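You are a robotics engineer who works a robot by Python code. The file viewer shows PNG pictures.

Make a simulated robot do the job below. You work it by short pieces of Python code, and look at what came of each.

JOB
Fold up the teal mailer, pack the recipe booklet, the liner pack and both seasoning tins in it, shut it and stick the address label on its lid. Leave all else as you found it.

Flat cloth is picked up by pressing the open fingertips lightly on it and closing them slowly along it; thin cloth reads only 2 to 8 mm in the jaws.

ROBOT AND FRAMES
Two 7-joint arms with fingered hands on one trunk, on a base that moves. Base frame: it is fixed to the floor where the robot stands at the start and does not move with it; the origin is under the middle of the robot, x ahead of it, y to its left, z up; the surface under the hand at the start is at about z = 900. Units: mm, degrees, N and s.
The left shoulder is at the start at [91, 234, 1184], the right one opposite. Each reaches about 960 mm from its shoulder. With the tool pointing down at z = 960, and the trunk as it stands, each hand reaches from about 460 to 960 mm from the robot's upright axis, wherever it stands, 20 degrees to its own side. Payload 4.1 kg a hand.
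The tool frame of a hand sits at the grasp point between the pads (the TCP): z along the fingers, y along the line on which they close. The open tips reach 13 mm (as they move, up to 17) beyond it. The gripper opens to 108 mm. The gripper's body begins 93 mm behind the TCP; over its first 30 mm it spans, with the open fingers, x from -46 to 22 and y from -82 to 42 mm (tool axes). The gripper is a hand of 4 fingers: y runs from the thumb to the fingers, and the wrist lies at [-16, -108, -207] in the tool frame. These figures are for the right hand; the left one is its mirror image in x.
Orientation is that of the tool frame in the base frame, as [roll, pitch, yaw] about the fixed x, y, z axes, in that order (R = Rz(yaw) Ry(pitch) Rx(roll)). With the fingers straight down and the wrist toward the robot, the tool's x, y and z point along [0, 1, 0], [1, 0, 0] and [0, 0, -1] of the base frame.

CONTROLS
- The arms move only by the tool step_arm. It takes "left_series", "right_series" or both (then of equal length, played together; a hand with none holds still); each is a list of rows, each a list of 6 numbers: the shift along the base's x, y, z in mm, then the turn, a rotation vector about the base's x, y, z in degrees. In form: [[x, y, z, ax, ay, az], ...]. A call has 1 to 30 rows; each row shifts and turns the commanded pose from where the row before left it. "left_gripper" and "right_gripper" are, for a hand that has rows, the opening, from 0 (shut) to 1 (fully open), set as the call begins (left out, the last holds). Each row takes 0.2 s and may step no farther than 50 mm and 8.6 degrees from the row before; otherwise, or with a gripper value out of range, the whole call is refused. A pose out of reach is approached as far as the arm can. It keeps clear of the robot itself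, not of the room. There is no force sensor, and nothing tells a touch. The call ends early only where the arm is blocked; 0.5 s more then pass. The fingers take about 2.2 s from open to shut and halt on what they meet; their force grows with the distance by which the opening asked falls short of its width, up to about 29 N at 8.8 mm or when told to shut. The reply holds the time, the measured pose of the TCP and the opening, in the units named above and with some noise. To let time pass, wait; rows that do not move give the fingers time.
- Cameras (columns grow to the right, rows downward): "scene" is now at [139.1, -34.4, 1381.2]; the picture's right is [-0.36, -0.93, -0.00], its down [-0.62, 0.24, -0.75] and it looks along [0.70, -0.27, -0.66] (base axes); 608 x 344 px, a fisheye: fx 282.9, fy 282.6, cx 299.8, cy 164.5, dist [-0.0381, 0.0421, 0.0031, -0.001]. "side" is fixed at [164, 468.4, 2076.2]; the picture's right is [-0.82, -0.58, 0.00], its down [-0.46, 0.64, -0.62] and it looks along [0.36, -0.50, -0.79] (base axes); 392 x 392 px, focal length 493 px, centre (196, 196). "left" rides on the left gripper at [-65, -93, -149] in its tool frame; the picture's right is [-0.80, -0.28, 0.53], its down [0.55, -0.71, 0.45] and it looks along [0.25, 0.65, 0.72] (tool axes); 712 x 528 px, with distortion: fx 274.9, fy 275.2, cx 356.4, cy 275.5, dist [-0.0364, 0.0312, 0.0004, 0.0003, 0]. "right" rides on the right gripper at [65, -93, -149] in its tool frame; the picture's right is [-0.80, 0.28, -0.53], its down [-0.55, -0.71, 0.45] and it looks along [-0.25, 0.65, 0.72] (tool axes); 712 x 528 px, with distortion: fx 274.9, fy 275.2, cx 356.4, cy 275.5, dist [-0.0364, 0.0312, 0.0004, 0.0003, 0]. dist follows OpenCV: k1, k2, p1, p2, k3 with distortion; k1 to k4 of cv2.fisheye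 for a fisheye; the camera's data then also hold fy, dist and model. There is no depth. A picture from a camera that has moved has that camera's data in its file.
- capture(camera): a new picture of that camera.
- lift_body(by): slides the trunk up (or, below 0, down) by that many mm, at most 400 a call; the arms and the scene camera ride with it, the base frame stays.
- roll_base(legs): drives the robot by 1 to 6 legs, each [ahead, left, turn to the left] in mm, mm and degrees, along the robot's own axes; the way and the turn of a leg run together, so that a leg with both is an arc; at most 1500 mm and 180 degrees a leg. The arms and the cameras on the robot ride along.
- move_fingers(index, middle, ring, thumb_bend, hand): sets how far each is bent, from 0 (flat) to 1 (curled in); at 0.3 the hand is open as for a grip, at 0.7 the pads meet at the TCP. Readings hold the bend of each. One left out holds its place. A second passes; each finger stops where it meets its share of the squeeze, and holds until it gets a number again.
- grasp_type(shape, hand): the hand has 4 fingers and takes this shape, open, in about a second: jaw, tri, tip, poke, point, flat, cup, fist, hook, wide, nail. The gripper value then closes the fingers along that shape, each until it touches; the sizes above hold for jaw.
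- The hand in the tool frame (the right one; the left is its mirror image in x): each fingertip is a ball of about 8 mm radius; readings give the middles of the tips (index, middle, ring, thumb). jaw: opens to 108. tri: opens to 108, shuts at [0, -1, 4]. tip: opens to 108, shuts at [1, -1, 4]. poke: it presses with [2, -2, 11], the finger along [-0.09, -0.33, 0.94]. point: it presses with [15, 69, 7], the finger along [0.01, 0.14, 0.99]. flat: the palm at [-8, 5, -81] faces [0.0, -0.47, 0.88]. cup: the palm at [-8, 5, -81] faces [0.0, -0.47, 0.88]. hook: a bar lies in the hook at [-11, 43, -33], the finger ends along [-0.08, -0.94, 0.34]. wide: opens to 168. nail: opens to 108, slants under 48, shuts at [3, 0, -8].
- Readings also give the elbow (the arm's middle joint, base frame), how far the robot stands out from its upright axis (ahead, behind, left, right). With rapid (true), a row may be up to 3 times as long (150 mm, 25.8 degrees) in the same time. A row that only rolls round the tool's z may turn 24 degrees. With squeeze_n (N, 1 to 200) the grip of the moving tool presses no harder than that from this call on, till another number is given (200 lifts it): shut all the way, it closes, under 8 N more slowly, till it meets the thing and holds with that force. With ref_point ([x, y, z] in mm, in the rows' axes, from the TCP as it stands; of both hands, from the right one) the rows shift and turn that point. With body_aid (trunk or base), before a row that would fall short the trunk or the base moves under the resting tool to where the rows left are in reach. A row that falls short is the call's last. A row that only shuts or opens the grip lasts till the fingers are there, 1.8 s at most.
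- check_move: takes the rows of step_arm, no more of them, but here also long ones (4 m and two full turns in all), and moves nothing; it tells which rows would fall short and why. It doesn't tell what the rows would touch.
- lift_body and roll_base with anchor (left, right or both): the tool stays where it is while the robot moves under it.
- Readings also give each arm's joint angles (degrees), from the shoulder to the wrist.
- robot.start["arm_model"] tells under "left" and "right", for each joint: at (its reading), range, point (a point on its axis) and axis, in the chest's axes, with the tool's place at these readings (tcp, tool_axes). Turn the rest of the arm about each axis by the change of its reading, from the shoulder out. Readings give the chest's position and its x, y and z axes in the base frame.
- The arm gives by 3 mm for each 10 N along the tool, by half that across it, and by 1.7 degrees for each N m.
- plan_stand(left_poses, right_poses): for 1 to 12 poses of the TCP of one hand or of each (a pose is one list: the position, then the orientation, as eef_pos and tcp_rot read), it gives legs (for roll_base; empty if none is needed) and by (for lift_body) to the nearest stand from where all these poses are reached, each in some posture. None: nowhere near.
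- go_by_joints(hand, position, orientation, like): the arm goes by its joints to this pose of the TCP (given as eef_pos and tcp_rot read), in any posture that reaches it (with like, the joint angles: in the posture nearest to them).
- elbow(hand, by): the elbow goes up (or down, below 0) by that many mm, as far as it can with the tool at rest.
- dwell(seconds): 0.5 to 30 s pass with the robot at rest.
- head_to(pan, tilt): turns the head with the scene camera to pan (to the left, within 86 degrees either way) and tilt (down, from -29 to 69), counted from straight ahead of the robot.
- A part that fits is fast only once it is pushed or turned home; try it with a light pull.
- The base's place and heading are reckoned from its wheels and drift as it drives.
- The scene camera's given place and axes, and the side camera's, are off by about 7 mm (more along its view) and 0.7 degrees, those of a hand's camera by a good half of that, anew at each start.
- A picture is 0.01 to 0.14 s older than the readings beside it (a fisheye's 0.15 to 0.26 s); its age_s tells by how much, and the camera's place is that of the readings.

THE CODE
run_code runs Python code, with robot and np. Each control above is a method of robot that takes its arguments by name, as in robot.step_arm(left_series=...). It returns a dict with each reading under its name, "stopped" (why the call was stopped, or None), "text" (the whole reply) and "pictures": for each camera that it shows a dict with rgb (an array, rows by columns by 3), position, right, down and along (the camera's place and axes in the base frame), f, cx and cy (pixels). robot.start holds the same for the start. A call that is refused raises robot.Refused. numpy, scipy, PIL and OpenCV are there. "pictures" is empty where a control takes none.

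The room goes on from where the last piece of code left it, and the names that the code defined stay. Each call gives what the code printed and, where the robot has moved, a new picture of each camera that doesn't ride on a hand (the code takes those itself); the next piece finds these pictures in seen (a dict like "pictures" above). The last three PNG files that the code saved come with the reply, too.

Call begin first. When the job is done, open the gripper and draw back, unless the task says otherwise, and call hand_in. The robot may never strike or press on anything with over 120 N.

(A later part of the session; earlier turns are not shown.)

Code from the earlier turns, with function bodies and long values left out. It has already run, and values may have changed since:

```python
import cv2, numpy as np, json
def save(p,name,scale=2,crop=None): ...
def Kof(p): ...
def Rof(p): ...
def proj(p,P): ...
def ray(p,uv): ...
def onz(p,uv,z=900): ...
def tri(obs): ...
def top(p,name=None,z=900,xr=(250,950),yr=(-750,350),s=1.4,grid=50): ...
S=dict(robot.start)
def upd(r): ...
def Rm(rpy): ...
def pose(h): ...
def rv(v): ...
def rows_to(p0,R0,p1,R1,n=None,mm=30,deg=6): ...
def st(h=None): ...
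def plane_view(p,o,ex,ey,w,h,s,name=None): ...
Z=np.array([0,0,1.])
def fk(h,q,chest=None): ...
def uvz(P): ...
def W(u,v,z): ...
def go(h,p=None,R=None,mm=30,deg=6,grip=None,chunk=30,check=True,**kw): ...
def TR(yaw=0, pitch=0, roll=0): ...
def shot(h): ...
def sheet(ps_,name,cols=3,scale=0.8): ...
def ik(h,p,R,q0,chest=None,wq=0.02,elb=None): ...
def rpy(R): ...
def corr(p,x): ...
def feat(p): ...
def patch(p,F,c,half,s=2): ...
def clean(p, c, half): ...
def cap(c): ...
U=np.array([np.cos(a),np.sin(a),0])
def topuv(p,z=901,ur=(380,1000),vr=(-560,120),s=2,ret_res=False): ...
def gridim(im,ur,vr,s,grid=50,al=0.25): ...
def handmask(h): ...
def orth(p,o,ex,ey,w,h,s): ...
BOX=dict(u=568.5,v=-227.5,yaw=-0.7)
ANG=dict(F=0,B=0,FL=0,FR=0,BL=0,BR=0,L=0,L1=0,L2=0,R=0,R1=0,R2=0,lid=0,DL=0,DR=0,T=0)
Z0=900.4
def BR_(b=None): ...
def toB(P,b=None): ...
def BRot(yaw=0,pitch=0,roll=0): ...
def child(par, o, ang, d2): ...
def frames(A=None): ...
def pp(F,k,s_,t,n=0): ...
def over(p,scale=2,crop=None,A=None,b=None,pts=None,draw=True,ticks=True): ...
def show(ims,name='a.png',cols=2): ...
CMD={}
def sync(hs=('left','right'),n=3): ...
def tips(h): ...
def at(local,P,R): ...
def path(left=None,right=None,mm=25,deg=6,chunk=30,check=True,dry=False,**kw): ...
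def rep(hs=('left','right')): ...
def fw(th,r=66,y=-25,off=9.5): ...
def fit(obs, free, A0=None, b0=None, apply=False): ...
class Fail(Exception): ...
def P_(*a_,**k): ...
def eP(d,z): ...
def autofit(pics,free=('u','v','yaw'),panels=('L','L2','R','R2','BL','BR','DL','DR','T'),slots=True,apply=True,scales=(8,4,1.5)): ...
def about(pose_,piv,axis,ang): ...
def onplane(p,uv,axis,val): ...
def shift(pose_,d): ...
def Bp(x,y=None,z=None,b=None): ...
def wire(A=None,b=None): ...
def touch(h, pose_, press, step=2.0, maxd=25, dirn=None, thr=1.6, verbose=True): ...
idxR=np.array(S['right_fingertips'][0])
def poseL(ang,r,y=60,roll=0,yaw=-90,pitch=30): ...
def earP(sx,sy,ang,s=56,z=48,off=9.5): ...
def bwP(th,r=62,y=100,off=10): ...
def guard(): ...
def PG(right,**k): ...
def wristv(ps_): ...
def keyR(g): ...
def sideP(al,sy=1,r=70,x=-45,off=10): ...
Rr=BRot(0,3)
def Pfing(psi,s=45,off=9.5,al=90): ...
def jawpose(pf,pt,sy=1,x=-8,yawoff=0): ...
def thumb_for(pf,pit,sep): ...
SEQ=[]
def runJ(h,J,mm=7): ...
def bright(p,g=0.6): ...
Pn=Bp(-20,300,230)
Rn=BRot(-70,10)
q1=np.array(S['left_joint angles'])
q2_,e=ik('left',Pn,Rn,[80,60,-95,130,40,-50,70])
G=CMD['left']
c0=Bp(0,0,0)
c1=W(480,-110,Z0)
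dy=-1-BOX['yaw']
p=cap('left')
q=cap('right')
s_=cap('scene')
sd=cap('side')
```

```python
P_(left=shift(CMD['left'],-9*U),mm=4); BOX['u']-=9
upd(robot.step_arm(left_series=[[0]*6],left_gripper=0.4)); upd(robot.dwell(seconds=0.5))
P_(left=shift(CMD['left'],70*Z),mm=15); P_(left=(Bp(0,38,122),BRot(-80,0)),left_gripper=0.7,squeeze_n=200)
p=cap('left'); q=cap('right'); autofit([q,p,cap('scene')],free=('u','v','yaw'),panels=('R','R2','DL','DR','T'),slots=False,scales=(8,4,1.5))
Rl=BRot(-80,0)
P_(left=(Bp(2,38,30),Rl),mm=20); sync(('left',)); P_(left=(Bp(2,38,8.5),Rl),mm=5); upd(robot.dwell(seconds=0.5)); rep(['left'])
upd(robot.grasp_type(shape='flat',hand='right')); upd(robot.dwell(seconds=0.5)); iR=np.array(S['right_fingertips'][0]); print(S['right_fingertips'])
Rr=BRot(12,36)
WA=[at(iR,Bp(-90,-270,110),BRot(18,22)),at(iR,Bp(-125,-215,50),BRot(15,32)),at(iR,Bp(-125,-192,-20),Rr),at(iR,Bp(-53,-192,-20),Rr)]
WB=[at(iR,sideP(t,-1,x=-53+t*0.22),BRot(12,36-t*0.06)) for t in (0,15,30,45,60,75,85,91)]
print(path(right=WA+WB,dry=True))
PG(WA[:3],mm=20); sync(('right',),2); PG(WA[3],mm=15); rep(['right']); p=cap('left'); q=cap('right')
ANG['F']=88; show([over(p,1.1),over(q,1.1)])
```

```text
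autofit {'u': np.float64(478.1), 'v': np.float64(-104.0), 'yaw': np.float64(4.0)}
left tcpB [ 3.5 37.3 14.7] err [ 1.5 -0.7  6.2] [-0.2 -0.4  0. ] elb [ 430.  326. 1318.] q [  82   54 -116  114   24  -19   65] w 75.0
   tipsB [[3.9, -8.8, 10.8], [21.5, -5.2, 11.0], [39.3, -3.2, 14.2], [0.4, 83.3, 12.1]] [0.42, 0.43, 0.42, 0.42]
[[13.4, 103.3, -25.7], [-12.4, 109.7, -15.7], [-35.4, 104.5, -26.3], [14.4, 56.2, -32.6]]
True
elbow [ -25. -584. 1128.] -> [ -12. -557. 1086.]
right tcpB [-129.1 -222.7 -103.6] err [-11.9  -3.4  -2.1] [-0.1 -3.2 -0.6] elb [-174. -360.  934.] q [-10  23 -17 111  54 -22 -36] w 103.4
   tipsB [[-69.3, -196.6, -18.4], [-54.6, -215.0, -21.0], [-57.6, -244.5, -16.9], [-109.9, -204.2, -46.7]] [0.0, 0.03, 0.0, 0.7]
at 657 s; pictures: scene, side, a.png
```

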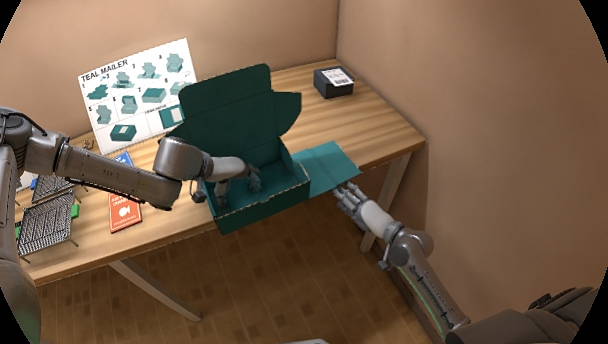

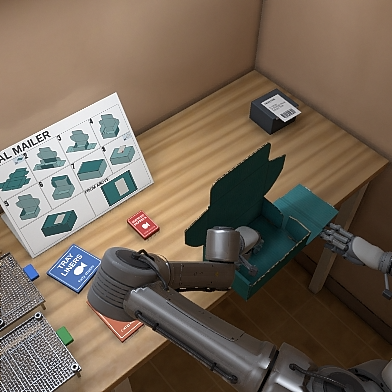

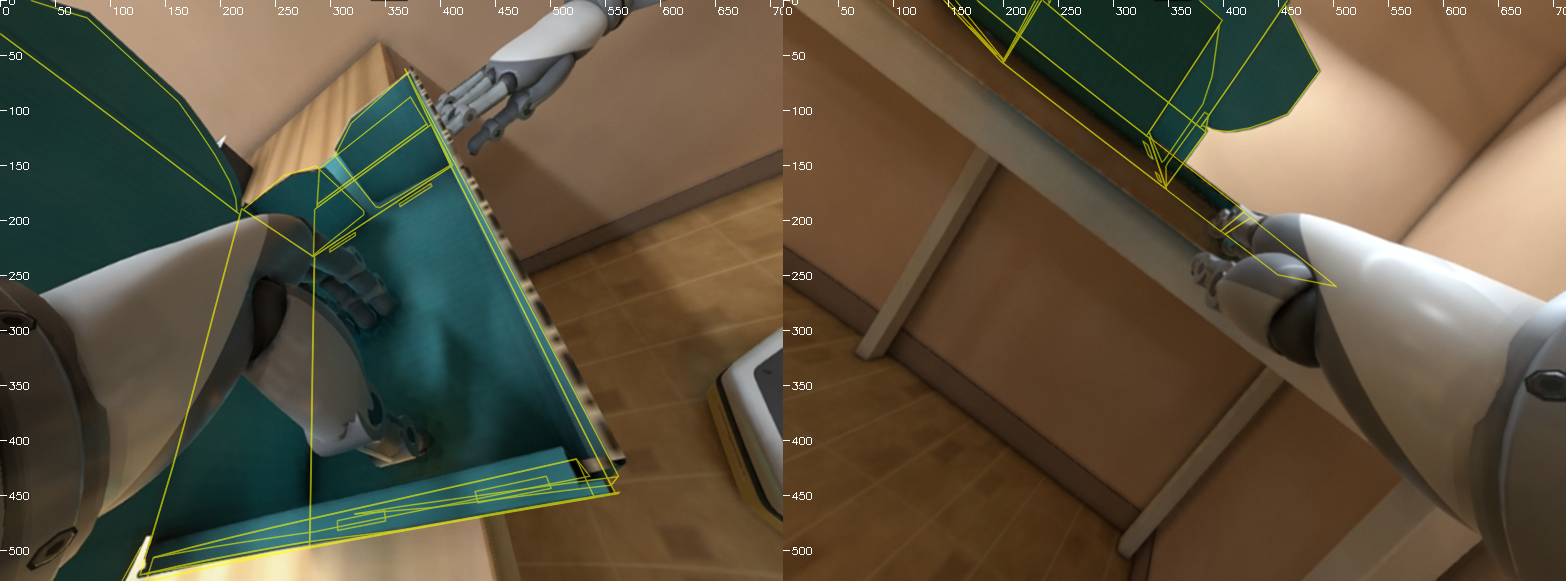

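```python
P_(right=at(iR,Bp(-72,-192,-20),Rr),check=False); upd(robot.dwell(seconds=0.5)); rep(['right'])
WB=[at(iR,sideP(t,-1,x=x),BRot(12,36-t*0.06)) for t,x in ((0,-72),(10,-72),(20,-72),(30,-68),(45,-58),(60,-48),(75,-40),(85,-36),(91,-35))]
PG(WB[:5],mm=6); upd(robot.dwell(seconds=0.5)); rep(); p=cap('left'); q=cap('right')
show([over(p,1.1,A=dict(R=45)),over(q,1.1,A=dict(R=45))])
```

```text
right tcpB [-141.  -219.1 -102.8] err [-4.8  0.3 -1.3] [ 0.  -0.5  0.1] elb [-184. -355.  938.] q [-11  23 -16 113  50 -25 -33] w 103.4
   tipsB [[-77.5, -191.7, -20.7], [-60.2, -213.8, -17.9], [-65.2, -239.5, -19.4], [-119.4, -200.0, -47.0]] [0.0, 0.0, 0.0, 0.7]
left tcpB [ 2.8 38.4 13.7] err [0.8 0.4 5.2] [-0.4 -0.2  0. ] elb [ 431.  319. 1314.] q [  82   54 -117  114   25  -18   65] w 74.1
   tipsB [[2.6, -7.2, 9.9], [20.7, -4.1, 10.1], [38.5, -2.1, 13.2], [-0.2, 83.9, 9.7]] [0.42, 0.42, 0.42, 0.43]
right tcpB [-126.6 -207.3  -37.8] err [-0.8 -1.1 -2. ] [ 0.2 -0.4 -0.3] elb [-162. -329.  924.] q [-10  17 -13 122  37 -40 -22] w 0.1
   tipsB [[-58.0, -180.4, 43.4], [-42.9, -202.4, 43.4], [-47.0, -227.7, 41.9], [-102.2, -188.0, 16.8]] [0.0, 0.0, 0.0, 0.7]
at 666 s; pictures: scene, side, a.png
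```

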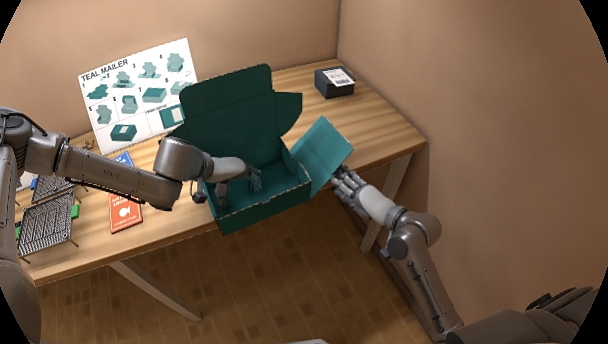

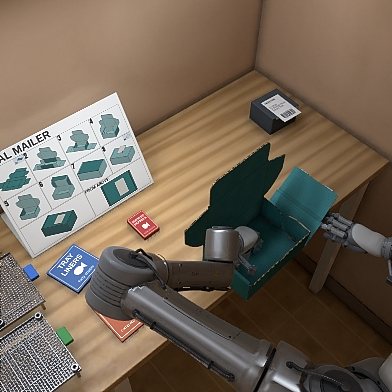

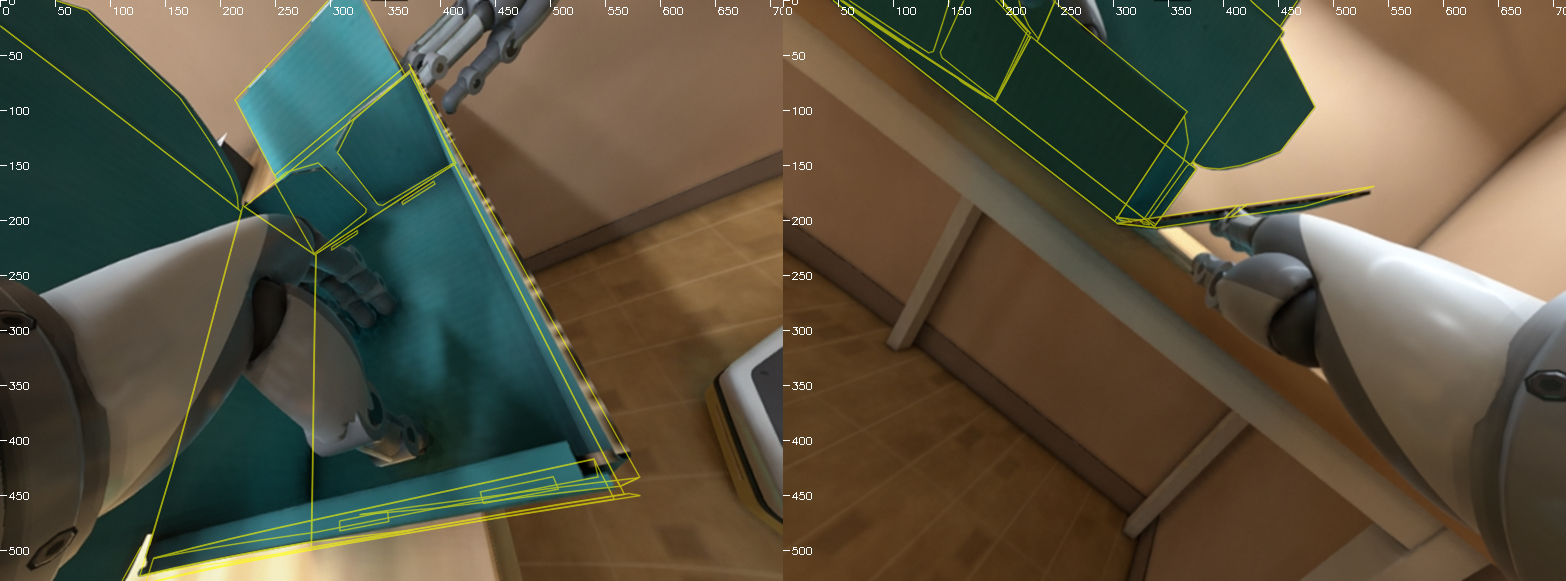

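```python
PG(WB[5:],mm=6); upd(robot.dwell(seconds=0.5)); p=cap('left'); ims=[over(bright(p),1.1,A=dict(R=90))]
PG([WB[6],WB[5],WB[4],at(iR,Bp(-115,-205,45),BRot(15,33))],mm=12)
PG([at(iR,Bp(-115,-270,95),BRot(40,35)),at(iR,Bp(-40,-275,150),BRot(70,35))],mm=25)
upd(robot.grasp_type(shape='jaw',hand='right')); rep(['right'])
ANG.update(R=53,R1=2,R2=2)
p=cap('left'); q=cap('right'); s_=cap('scene'); sd=cap('side')
autofit([q,p,s_],free=('u','v','yaw','R'),panels=('R','R2','DL','DR','T'),slots=False,scales=(4,1.5),apply=False)
show(ims+[over(bright(q),1.1)])
```

```text
right tcpB [ -53.6 -345.9   68.8] err [-2.3 -0.6 -0.9] [ 0.5 -0.4  0.2] elb [  86. -533. 1109.] q [ 40  44 -15  63 120 -91 -82] w 107.1
   tipsB [[-44.3, -293.2, 102.7], [-25.8, -297.3, 103.0], [-8.7, -303.8, 110.0], [-62.5, -390.9, 32.7]] [0.29, 0.28, 0.26, 0.28]
autofit {'u': np.float64(483.9), 'v': np.float64(-101.1), 'yaw': np.float64(2.9), 'R': np.float64(50.6)}
at 680 s; pictures: scene, side, a.png
```

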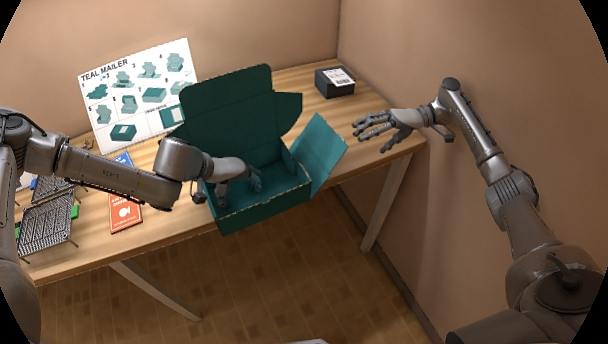

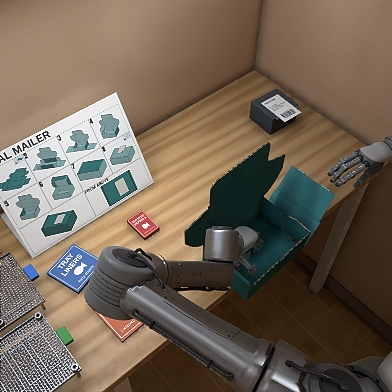

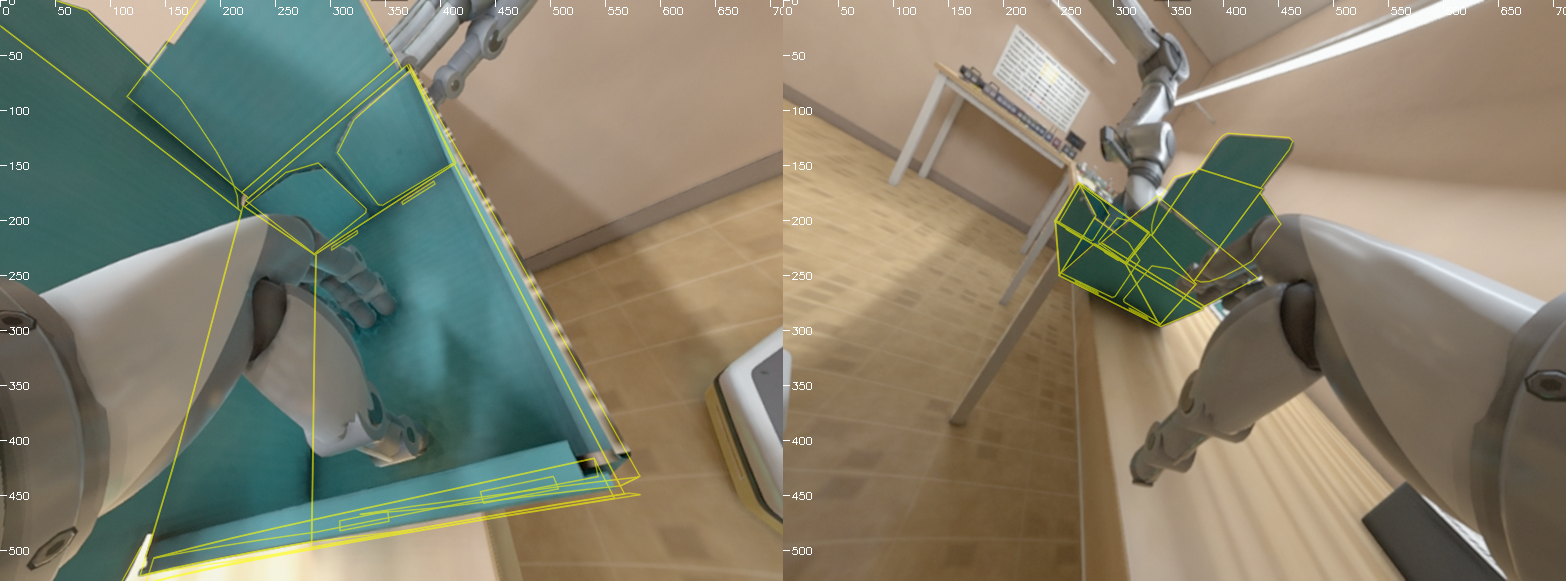

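```python
BOX.update(u=480,v=-103,yaw=3.5)
SEQ2=SEQ[:12]+[(Pfing(120,s=48),np.array([131.5,47])),(Pfing(132,s=54),np.array([131.5,42])),(Pfing(143,s=62),np.array([131.5,36])),(np.array([75,25]),np.array([132,29])),(np.array([82,19]),np.array([132,27])),(np.array([90,18]),np.array([131.5,25]))]
JR=[jawpose(*s,sy=-1) for s in SEQ2]
print([ (s[0].round().tolist(),round(j[1],2)) for s,j in zip(SEQ2[11:],JR[11:])])
print(path(right=[j[0] for j in JR],dry=True), wristv(JR[0][0]))
upd(robot.step_arm(right_series=[[0]*6],right_gripper=JR[0][1],squeeze_n=200))
PG([shift(JR[0][0],12*Z)],mm=15); sync(('right',),2); rep(['right'])
runJ('right',JR[:11]); upd(robot.dwell(seconds=0.5)); p=cap('left'); q=cap('right'); rep()
show([over(bright(p),1.1,A=dict(R=90,R1=45,R2=45)),over(bright(q),1.1,A=dict(R=90,R1=45,R2=45))])
```

```text
[([70.0, 85.0], 0.51), ([70.0, 71.0], 0.47), ([69.0, 57.0], 0.45), ([70.0, 42.0], 0.42), ([75, 25], 0.39), ([82, 19], 0.33), ([90, 18], 0.25)]
CHECK 30 ['right hand would fall short: row 5 (row 5: joint 6 at its end (1 is at the shoulder); short by 19.0 mm and 5.0 degrees; another posture of the arm reaches the last pose; with body_aid the robot looks for a place from which the rows are in reach)', 'right fingertips at the last pose, as now bent (base frame): [[411.0, -263.0, 911.0], [430.0, -264.0, 910.0], [449.0, -263.0, 914.0], [404.0, -383.0, 930.0]]']
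False [ 517. -584. 1017.]
CHECK 7 ['right hand would fall short: row 7 (row 7: joint 6 at its end (1 is at the shoulder); short by 16.0 mm and 4.0 degrees; the last pose is in reach with the trunk moved by -50.0 mm; with body_aid the robot looks for a place from which the rows are in reach)', 'right fingertips at the last pose, as now bent (base frame): [[378.0, -436.0, 997.0], [397.0, -440.0, 997.0], [413.0, -445.0, 1002.0], [380.0, -493.0, 937.0]]']
Traceback (most recent call last):
  File "code91", line 8, in <module>
    PG([shift(JR[0][0],12*Z)],mm=15); sync(('right',),2); rep(['right'])
    ~~^^^^^^^^^^^^^^^^^^^^^^^^^^^^^^
  File "code64", line 10, in PG
    for w in (right if isinstance(right,list) else [right]): guard(); P_(right=w,chunk=4,**k)
                                                                      ~~^^^^^^^^^^^^^^^^^^^^^
  File "code25", line 4, in P_
    if not path(*a_,**k): raise Fail()
                          ^^^^^^^^^^^^
Fail
at 682 s; pictures: scene, side
```

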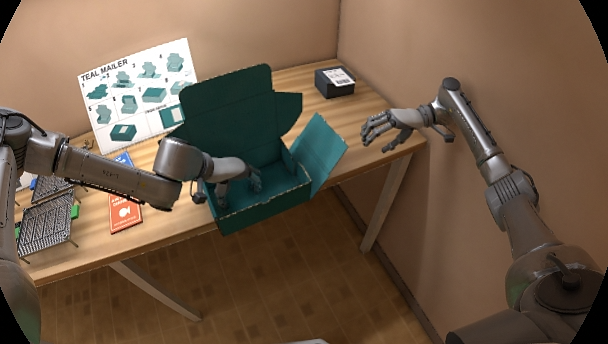

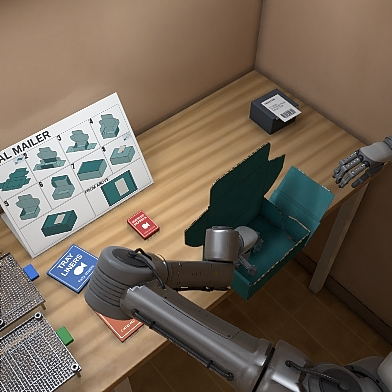

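```python
offs=[-18,-18,-16,-13,-10,-9,-8,-6,-4,-2]+[0]*8
JR=[jawpose(*s,sy=-1,yawoff=o,x=-8+o*0.3) for s,o in zip(SEQ2,offs)]
ok=path(right=[j[0] for j in JR],dry=True); print(ok)
if ok:
    PG([shift(JR[0][0],12*Z)],mm=15); sync(('right',),2); rep(['right'])
    runJ('right',JR[:11]); upd(robot.dwell(seconds=0.5)); p=cap('left'); q=cap('right'); rep()
    show([over(bright(p),1.1,A=dict(R=90,R1=45,R2=45)),over(bright(q),1.1,A=dict(R=90,R1=45,R2=45))])
```

```text
True
right tcpB [ -16.8 -258.1   68.9] err [ 0. -0.  0.] [ 0. -0.  0.] elb [ 110. -491. 1073.] q [ 39  35 -14  62 125 -87 -83] w 67.8
   tipsB [[-15.3, -226.2, 95.5], [2.1, -231.8, 97.5], [18.2, -239.7, 100.7], [-20.7, -284.1, 36.2]] [0.45, 0.45, 0.45, 0.45]
left tcpB [ 0.8 36.6 14.5] err [ 1.  -0.6  6. ] [-0.3 -0.2 -0.1] elb [ 430.  325. 1315.] q [  82   54 -117  114   25  -18   65] w 74.2
   tipsB [[1.6, -9.3, 10.9], [18.9, -5.9, 10.9], [36.7, -3.7, 13.9], [-2.2, 81.7, 12.0]] [0.43, 0.43, 0.42, 0.42]
right tcpB [  -8.1 -103.2   79.9] err [-0.1  0.7  2.3] [0.2 0.2 0.1] elb [ 162. -445. 1085.] q [ 46  28 -27  74 118 -86 -74] w 61.8
   tipsB [[-16.8, -69.0, 100.1], [1.8, -69.2, 101.2], [18.4, -74.1, 102.6], [-3.7, -130.9, 55.1]] [0.47, 0.46, 0.49, 0.48]
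at 698 s; pictures: scene, side, a.png
```

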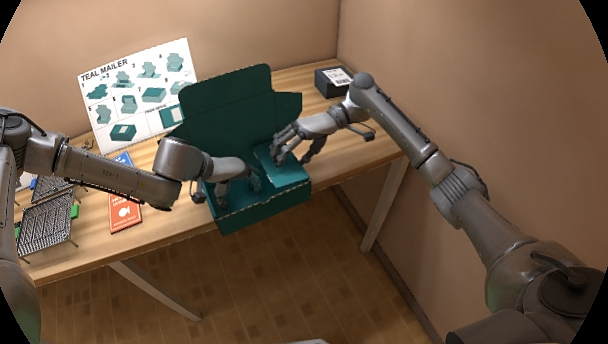

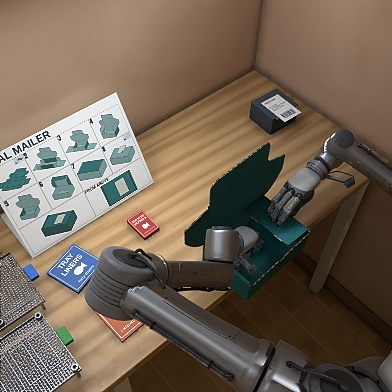

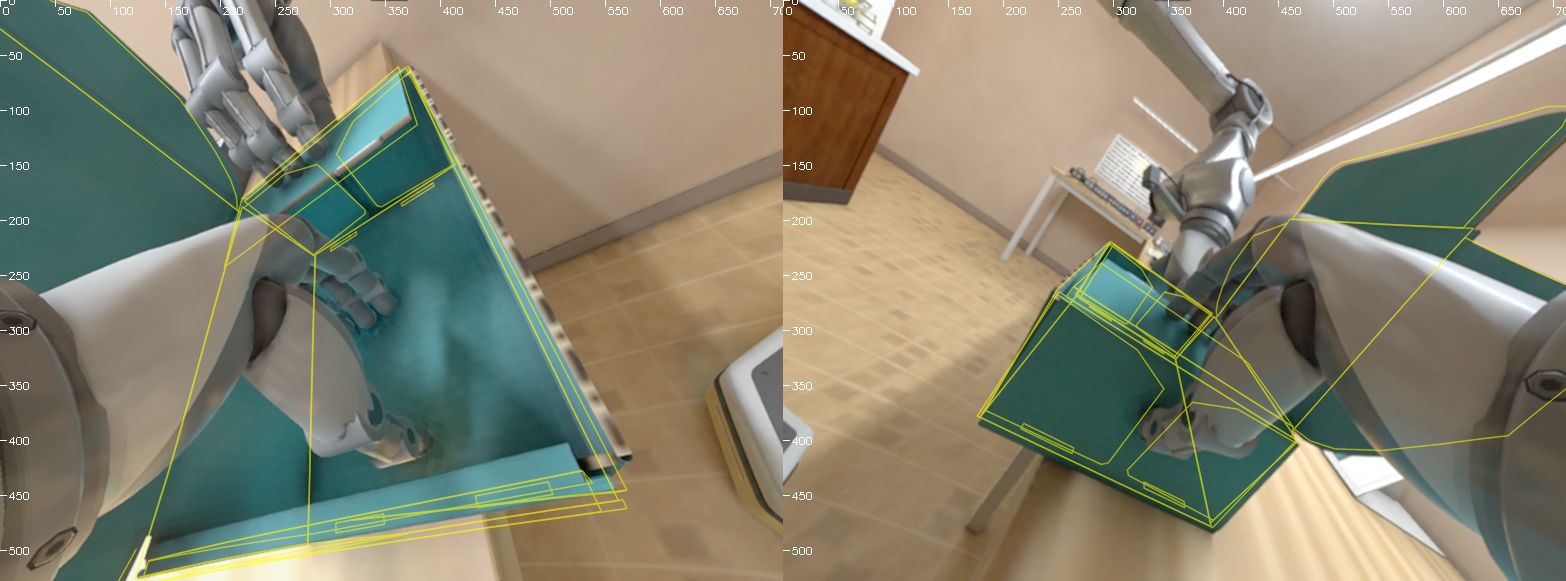

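```python
Yb=BR_()[:,1]
runJ('right',[(shift(j[0],-2*Yb),j[1]) for j in JR[11:]],mm=5); upd(robot.dwell(seconds=0.5)); rep(['right']); p=cap('left')
ps_,g=jawpose(np.array([101,19]),np.array([132,24]),sy=-1)
P_(right=ps_,right_gripper=0.0,mm=2,deg=2,check=False); upd(robot.dwell(seconds=1)); rep(); p2=cap('left')
show([over(bright(p),3,(230,60,450,280),draw=False),over(bright(p2),3,(230,60,450,280),A=dict(R=90,R1=90,R2=90))])
```

```text
right tcpB [  -8.5 -108.7   26.1] err [-0.5  3.4  1.1] [ 0.5  0.1 -0. ] elb [ 196. -449. 1126.] q [ 55  31 -51  92  84 -82 -49] w 30.4
   tipsB [[-17.5, -88.2, 19.7], [0.0, -88.8, 19.6], [18.2, -89.6, 22.3], [-7.2, -130.1, 26.9]] [0.61, 0.61, 0.62, 0.59]
left tcpB [ 0.2 37.6 14.3] err [0.4 0.5 5.8] [-0.6 -0.2 -0.2] elb [ 429.  325. 1314.] q [  82   55 -116  114   24  -18   65] w 74.2
   tipsB [[0.3, -4.8, 10.8], [18.1, -4.0, 10.3], [36.1, -2.8, 14.0], [-3.0, 84.6, 11.3]] [0.44, 0.43, 0.42, 0.41]
right tcpB [  -7.5 -115.7   25.2] err [0.5 0.2 0.2] [-0.1  0.3  0.1] elb [ 197. -450. 1132.] q [ 55  31 -51  91  84 -82 -50] w 12.9
   tipsB [[-15.9, -106.3, 20.3], [2.8, -105.6, 21.2], [19.3, -105.5, 25.5], [-9.0, -125.7, 26.1]] [0.7, 0.69, 0.7, 0.65]
at 708 s; pictures: scene, side, a.png
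```

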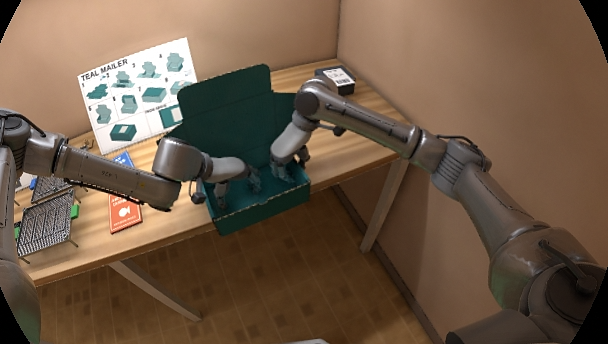

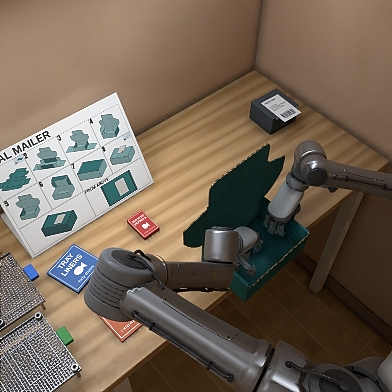

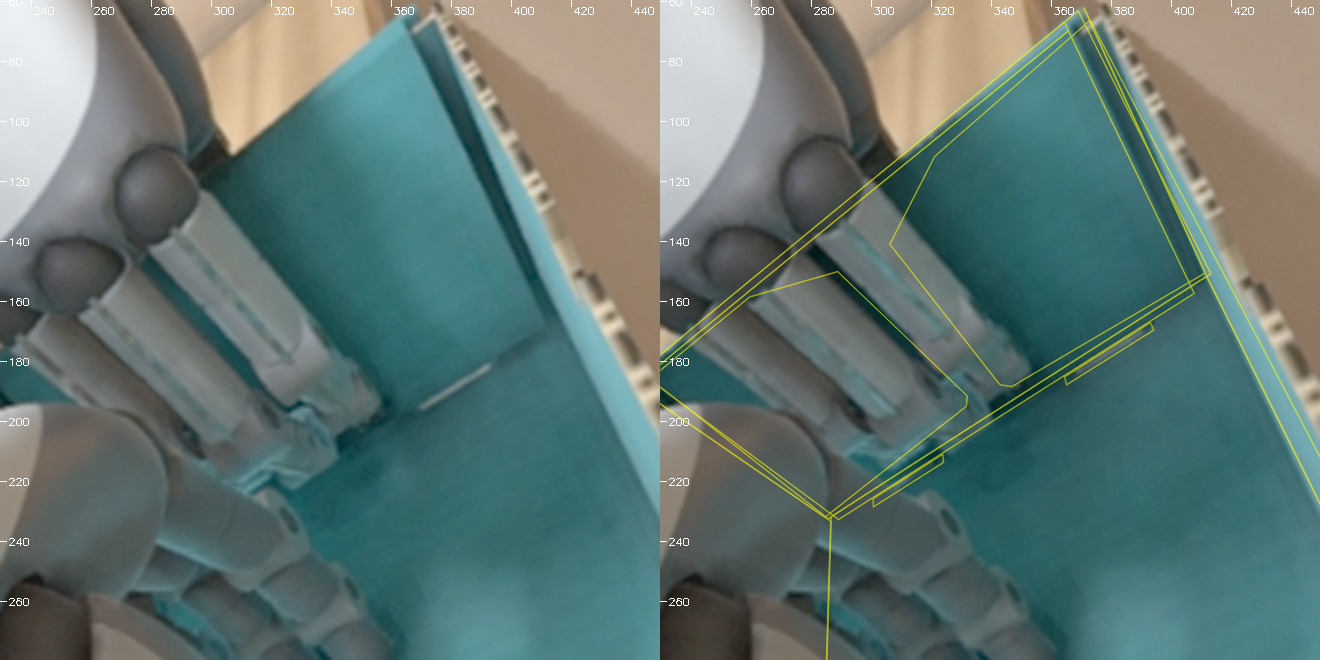

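```python
upd(robot.step_arm(right_series=[[0]*6],right_gripper=0.35)); upd(robot.dwell(seconds=0.5))
G=CMD['right']; PG([shift(G,40*Z),(Bp(-8,-118,125),BRot(85,0)),(Bp(-60,-190,130),BRot(40,10))],mm=15); upd(robot.dwell(seconds=0.5))
ANG.update(R=90,R1=90,R2=90,FL=90,BL=90,FR=90,BR=90)
p=cap('left')
Rr=BRot(25,62)
ok=path(right=[(Bp(-190,-150,60),BRot(25,35)),(Bp(-210,-100,-40),Rr)],chunk=4); print(ok); rep(['right'])
q=cap('right'); print(toB(q['position']))
show([over(bright(p),3,(230,60,450,280),draw=False),over(bright(q,0.45),1.25,draw=False)])
```

```text
True
right tcpB [-212.1  -97.1  -39.9] err [-2.1  2.9  0.1] [-0.  0.  0.] elb [-207. -470. 1006.] q [ -9  45 -52 116  40  26 -20] w 38.1
   tipsB [[-200.1, -81.9, -19.1], [-194.0, -98.2, -18.4], [-189.4, -116.5, -15.9], [-221.0, -103.0, -65.4]] [0.56, 0.56, 0.56, 0.55]
[-395.02598146 -112.46376788  -52.78125548]
at 721 s; pictures: scene, side, a.png
```

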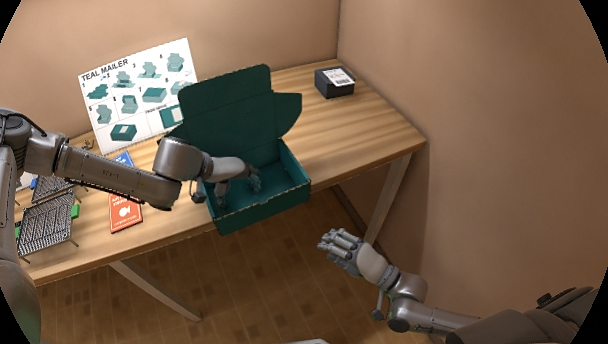

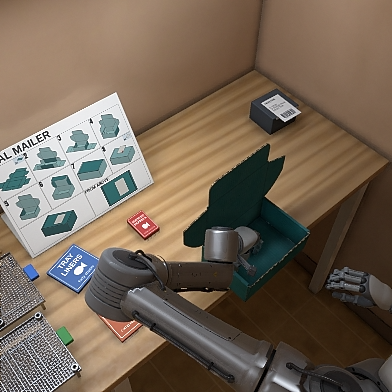

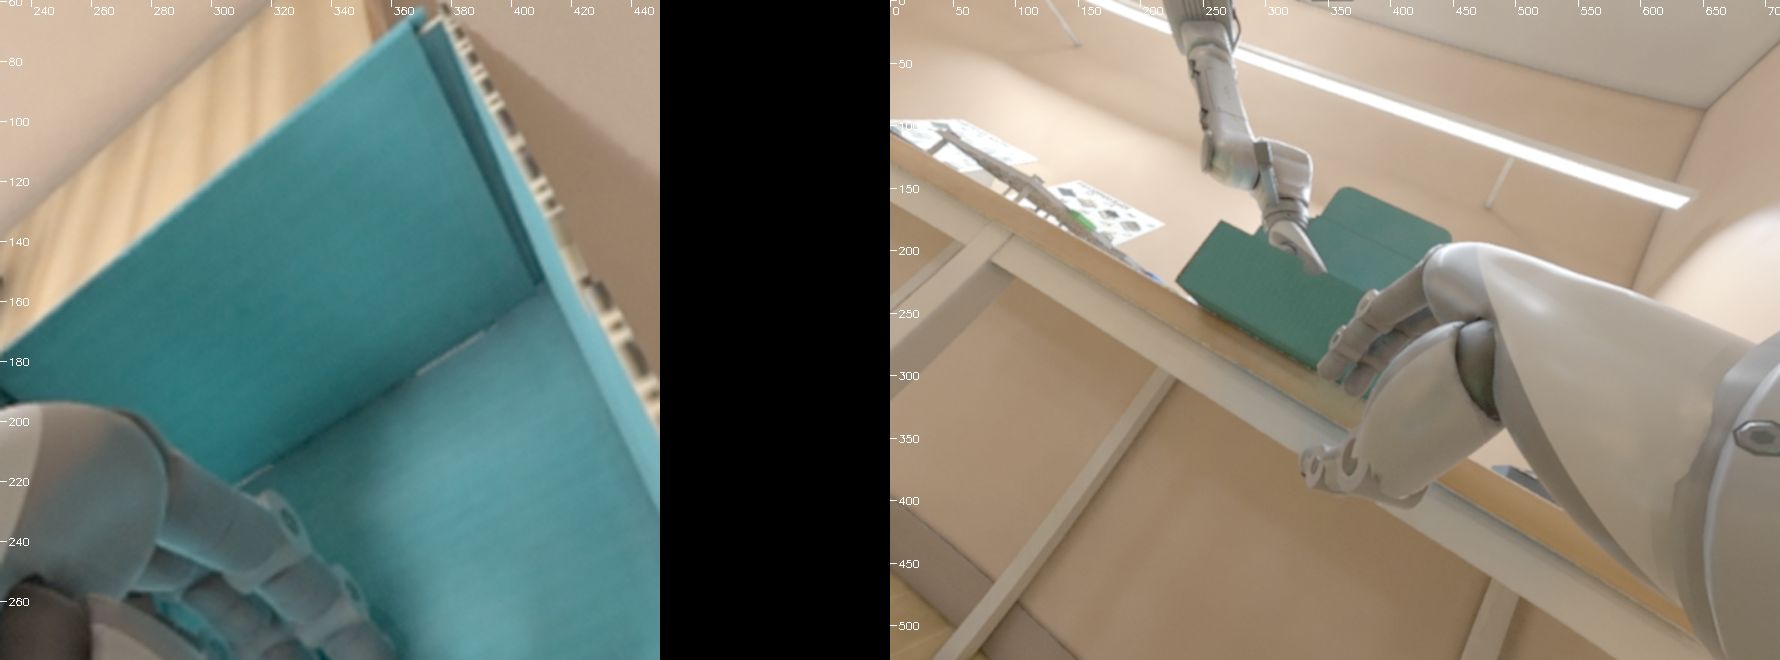

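```python
ok=path(right=[(Bp(-190,-150,-90),BRot(30,65)),(Bp(-125,-130,-120),BRot(30,75))],chunk=4); print(ok); rep(['right'])
q=cap('right'); print(toB(q['position']))
uvL=proj(q,Bp(-50,114,0))[0]; uvR=proj(q,Bp(-50,-114,0))[0]; print(uvL,uvR)
def around(p,uv,w,h): 
    x=int(np.clip(uv[0]-w/2,0,p['rgb'].shape[1]-w)); y=int(np.clip(uv[1]-h/2,0,p['rgb'].shape[0]-h)); return (x,y,x+w,y+h)
show([over(bright(q,0.5),0.9,draw=False),over(bright(q,0.5),6,around(q,uvL,90,80),draw=False),over(bright(q,0.5),6,around(q,uvR,90,80),draw=False)],cols=3)
```

```text
True
right tcpB [-126.5 -127.1 -118.6] err [-1.5  2.9  1.4] [-0.  -0.   0.2] elb [ -56. -443.  969.] q [ 12  34 -68  74  33  63  -2] w 38.1
   tipsB [[-120.3, -113.4, -94.5], [-112.9, -129.2, -94.0], [-107.0, -147.2, -92.4], [-129.6, -130.7, -145.9]] [0.56, 0.56, 0.56, 0.55]
[-302.38531586 -154.82904348 -171.3322632 ]
[225.93232724 191.31307081] [390.83806021 250.18147148]
at 724 s; pictures: scene, side, a.png
```

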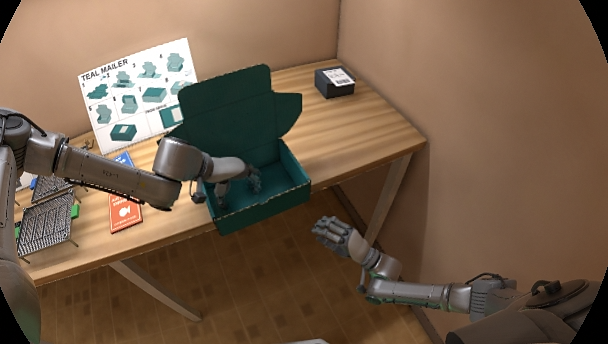

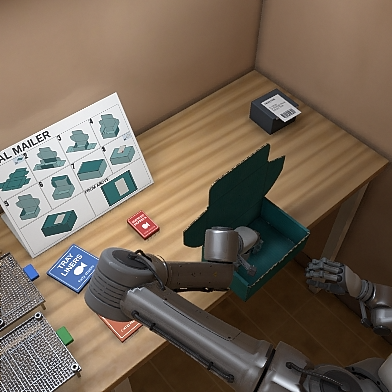

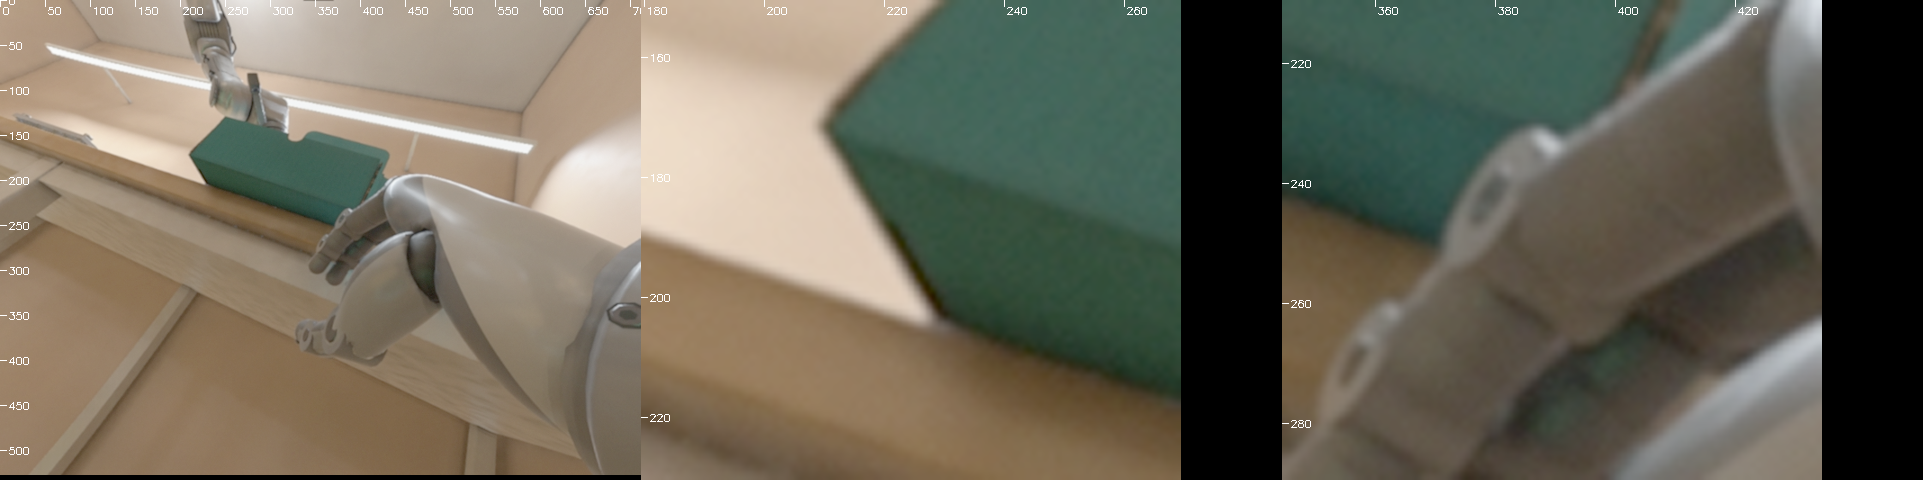

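```python
upd(robot.grasp_type(shape='fist',hand='right'))
P_(right=[(Bp(-100,-150,-150),BRot(0,70))],chunk=4); q=cap('right'); print(toB(q['position']).round()); uvR=proj(q,Bp(-50,-114,0))[0]
ims=[over(bright(q,0.5),7,around(q,uvR,90,80),draw=False)]
ok=path(right=[(Bp(-100,70,-150),BRot(0,70))],chunk=4); q=cap('right'); print(ok,toB(q['position']).round()); uvL=proj(q,Bp(-50,114,0))[0]
show(ims+[over(bright(q,0.5),7,around(q,uvL,90,80),draw=False)]); rep(['right'])
```

```text
[-270.  -85. -189.]
True [-270.  135. -188.]
right tcpB [-103.    71.2 -150.8] err [-3.   1.2 -0.8] [ 0.  -0.3  0.1] elb [-104. -214.  902.] q [ -5   1 -57  73  42  52 -44] w 0.0
   tipsB [[-110.0, 78.9, -131.1], [-161.3, 59.7, -135.9], [-169.9, 44.5, -137.3], [-120.0, 80.3, -122.5]] [0.73, 0.99, 1.0, 1.0]
at 731 s; pictures: scene, side, a.png
```

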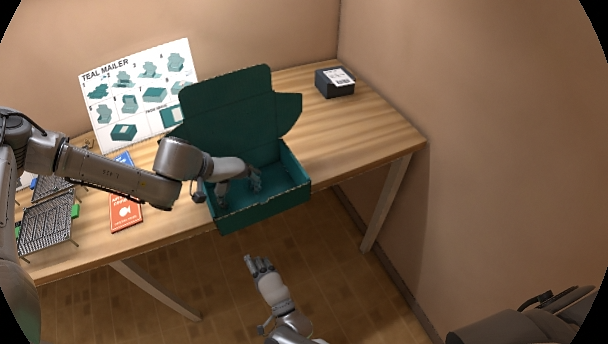

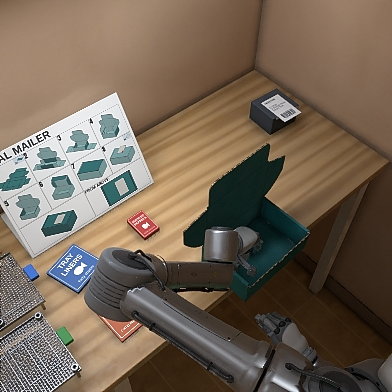

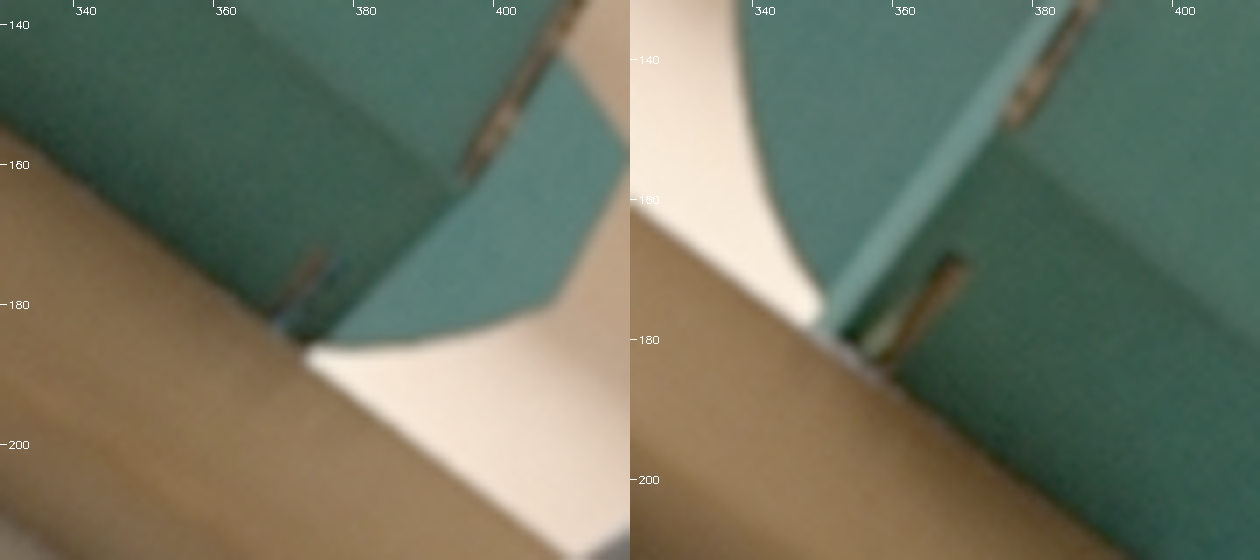

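```python
P_(right=[(Bp(-140,-130,-130),BRot(10,65)),(Bp(-200,-150,-30),BRot(25,55)),(Bp(-170,-170,90),BRot(30,25))],chunk=4)
upd(robot.grasp_type(shape='jaw',hand='right'))
P_(left=[(Bp(0,38,30),BRot(-80,0)),(Bp(0,45,122),BRot(-85,0))],mm=20)
P_(left=(Bp(0,118,122),BRot(-90,0)),left_gripper=0.45)
PG([(Bp(-60,-160,130),BRot(60,5)),(Bp(0,-118,122),BRot(88,0))],right_gripper=0.45); sync()
p=cap('left'); q=cap('right')
show([over(bright(p),1.2),over(bright(q),1.2)])
```

```text
at 749 s; pictures: scene, side, a.png
```

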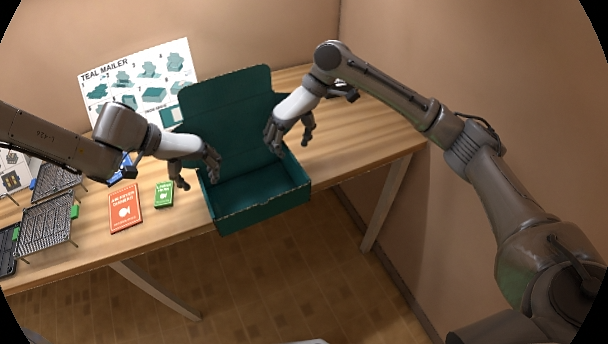

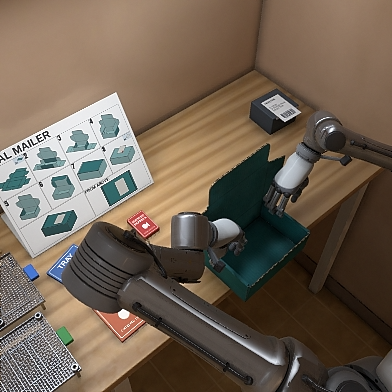

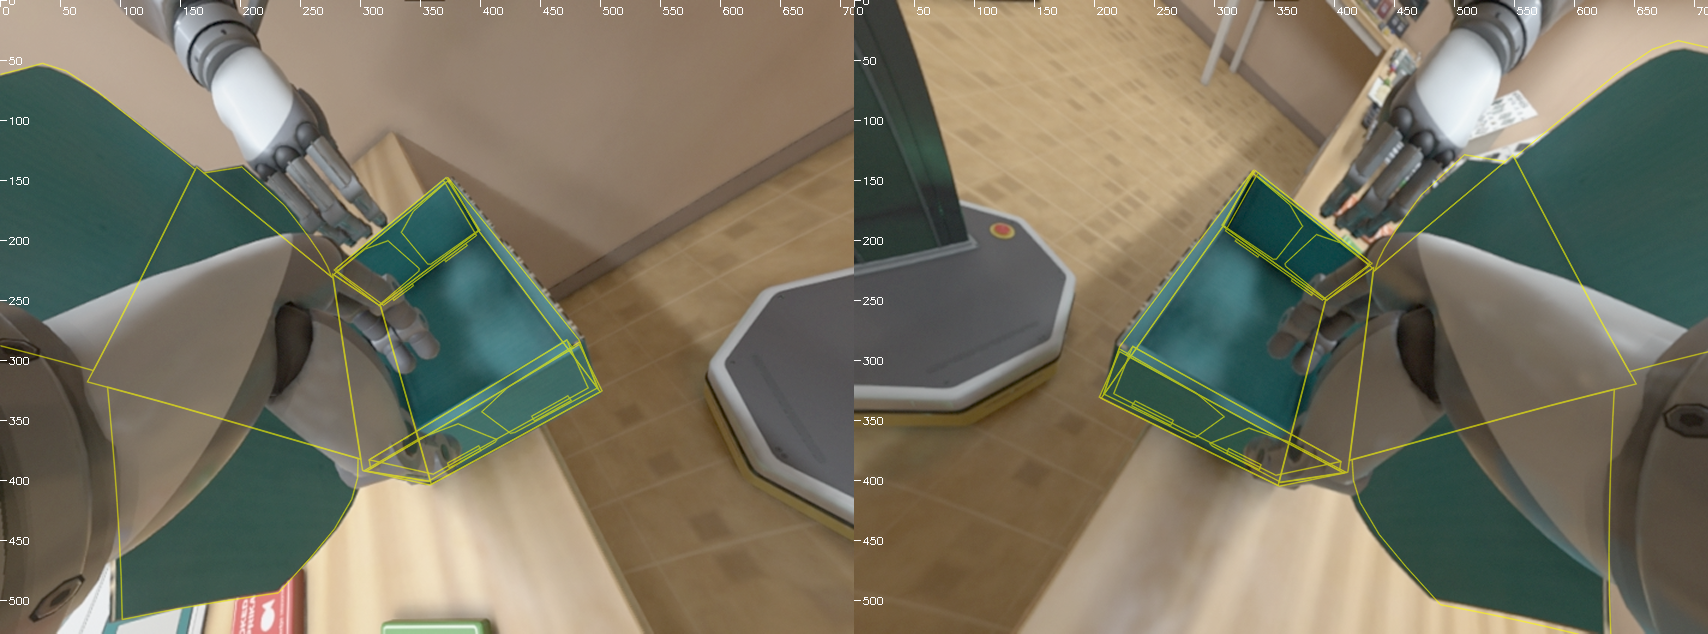

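```python
ANG['F']=86
P_(left=(Bp(0,117,55),BRot(-90,0)),right=(Bp(0,-118,55),BRot(88,0)),mm=15)
upd(robot.step_arm(left_series=[[0]*6],right_series=[[0]*6],left_gripper=0.0,right_gripper=0.0,squeeze_n=10)); upd(robot.dwell(seconds=0.5))
GL,GR=CMD['left'],CMD['right']; c0=Bp(0,0,0); c1=W(552,-145,Z0); dy=-6-BOX['yaw']
mv=lambda G,s: shift(about(G,c0,Z,dy*s),(c1-c0)*s)
P_(left=[mv(GL,s) for s in (0.33,0.66,1)],right=[mv(GR,s) for s in (0.33,0.66,1)],mm=10,deg=2,chunk=5); rep()
BOX.update(u=552,v=-145,yaw=-6)
upd(robot.step_arm(left_series=[[0]*6],right_series=[[0]*6],left_gripper=0.45,right_gripper=0.45,squeeze_n=200)); upd(robot.dwell(seconds=0.5))
P_(left=shift(CMD['left'],70*Z),right=shift(CMD['right'],70*Z),mm=15)
p=cap('left'); q=cap('right'); s_=cap('scene')
autofit([q,p,s_,cap('side')],free=('u','v','yaw'),panels=('DL','DR','T'),slots=False,scales=(4,1.5),apply=False)
PG([(Bp(-40,-250,170),BRot(50,10))])
P_(left=[(Bp(-30,230,140),BRot(-70,0)),(W(640,200,1060),TR(-10,0))])
pa=cap('left'); rep(['left'])
P_(left=(W(720,270,1050),TR(-60,-5))); pb=cap('left')
show([over(bright(p),0.9),over(pa,0.9,draw=False),over(pb,0.9,draw=False)],cols=3)
```

```text
left tcpB [87.3 66.5 53. ] err [-1.3 -2.6 -2. ] [ 0.2  0.  -0.3] elb [ 430.  254. 1412.] q [ 102   47 -143   95   30   22   56] w 6.6
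   tipsB [[76.9, 59.2, 49.2], [95.0, 55.1, 48.4], [112.3, 50.8, 52.9], [88.2, 78.7, 49.6]] [0.69, 0.68, 0.68, 0.67]
right tcpB [  46.2 -164.4   56.9] err [-3.6 -1.7  1.9] [-0.2 -0.1 -0. ] elb [ 203. -458. 1147.] q [ 58  33 -45  79  91 -78 -53] w 4.8
   tipsB [[38.8, -154.4, 53.0], [58.6, -158.2, 50.8], [75.2, -158.9, 58.1], [43.4, -176.9, 53.5]] [0.7, 0.69, 0.68, 0.67]
autofit {'u': np.float64(552.9), 'v': np.float64(-146.7), 'yaw': np.float64(-7.2)}
left tcpB [ 49.9 350.2 157.7] err [-1.5 -2.1 -1.9] [-0.2  0.4  0.2] elb [ 314.  290. 1018.] q [  32   23   28  104 -163  107  173] w 46.7
   tipsB [[81.0, 338.6, 152.8], [82.4, 357.5, 153.1], [84.4, 376.1, 157.4], [18.7, 355.1, 155.7]] [0.52, 0.52, 0.52, 0.53]
at 773 s; pictures: scene, side, a.png
```

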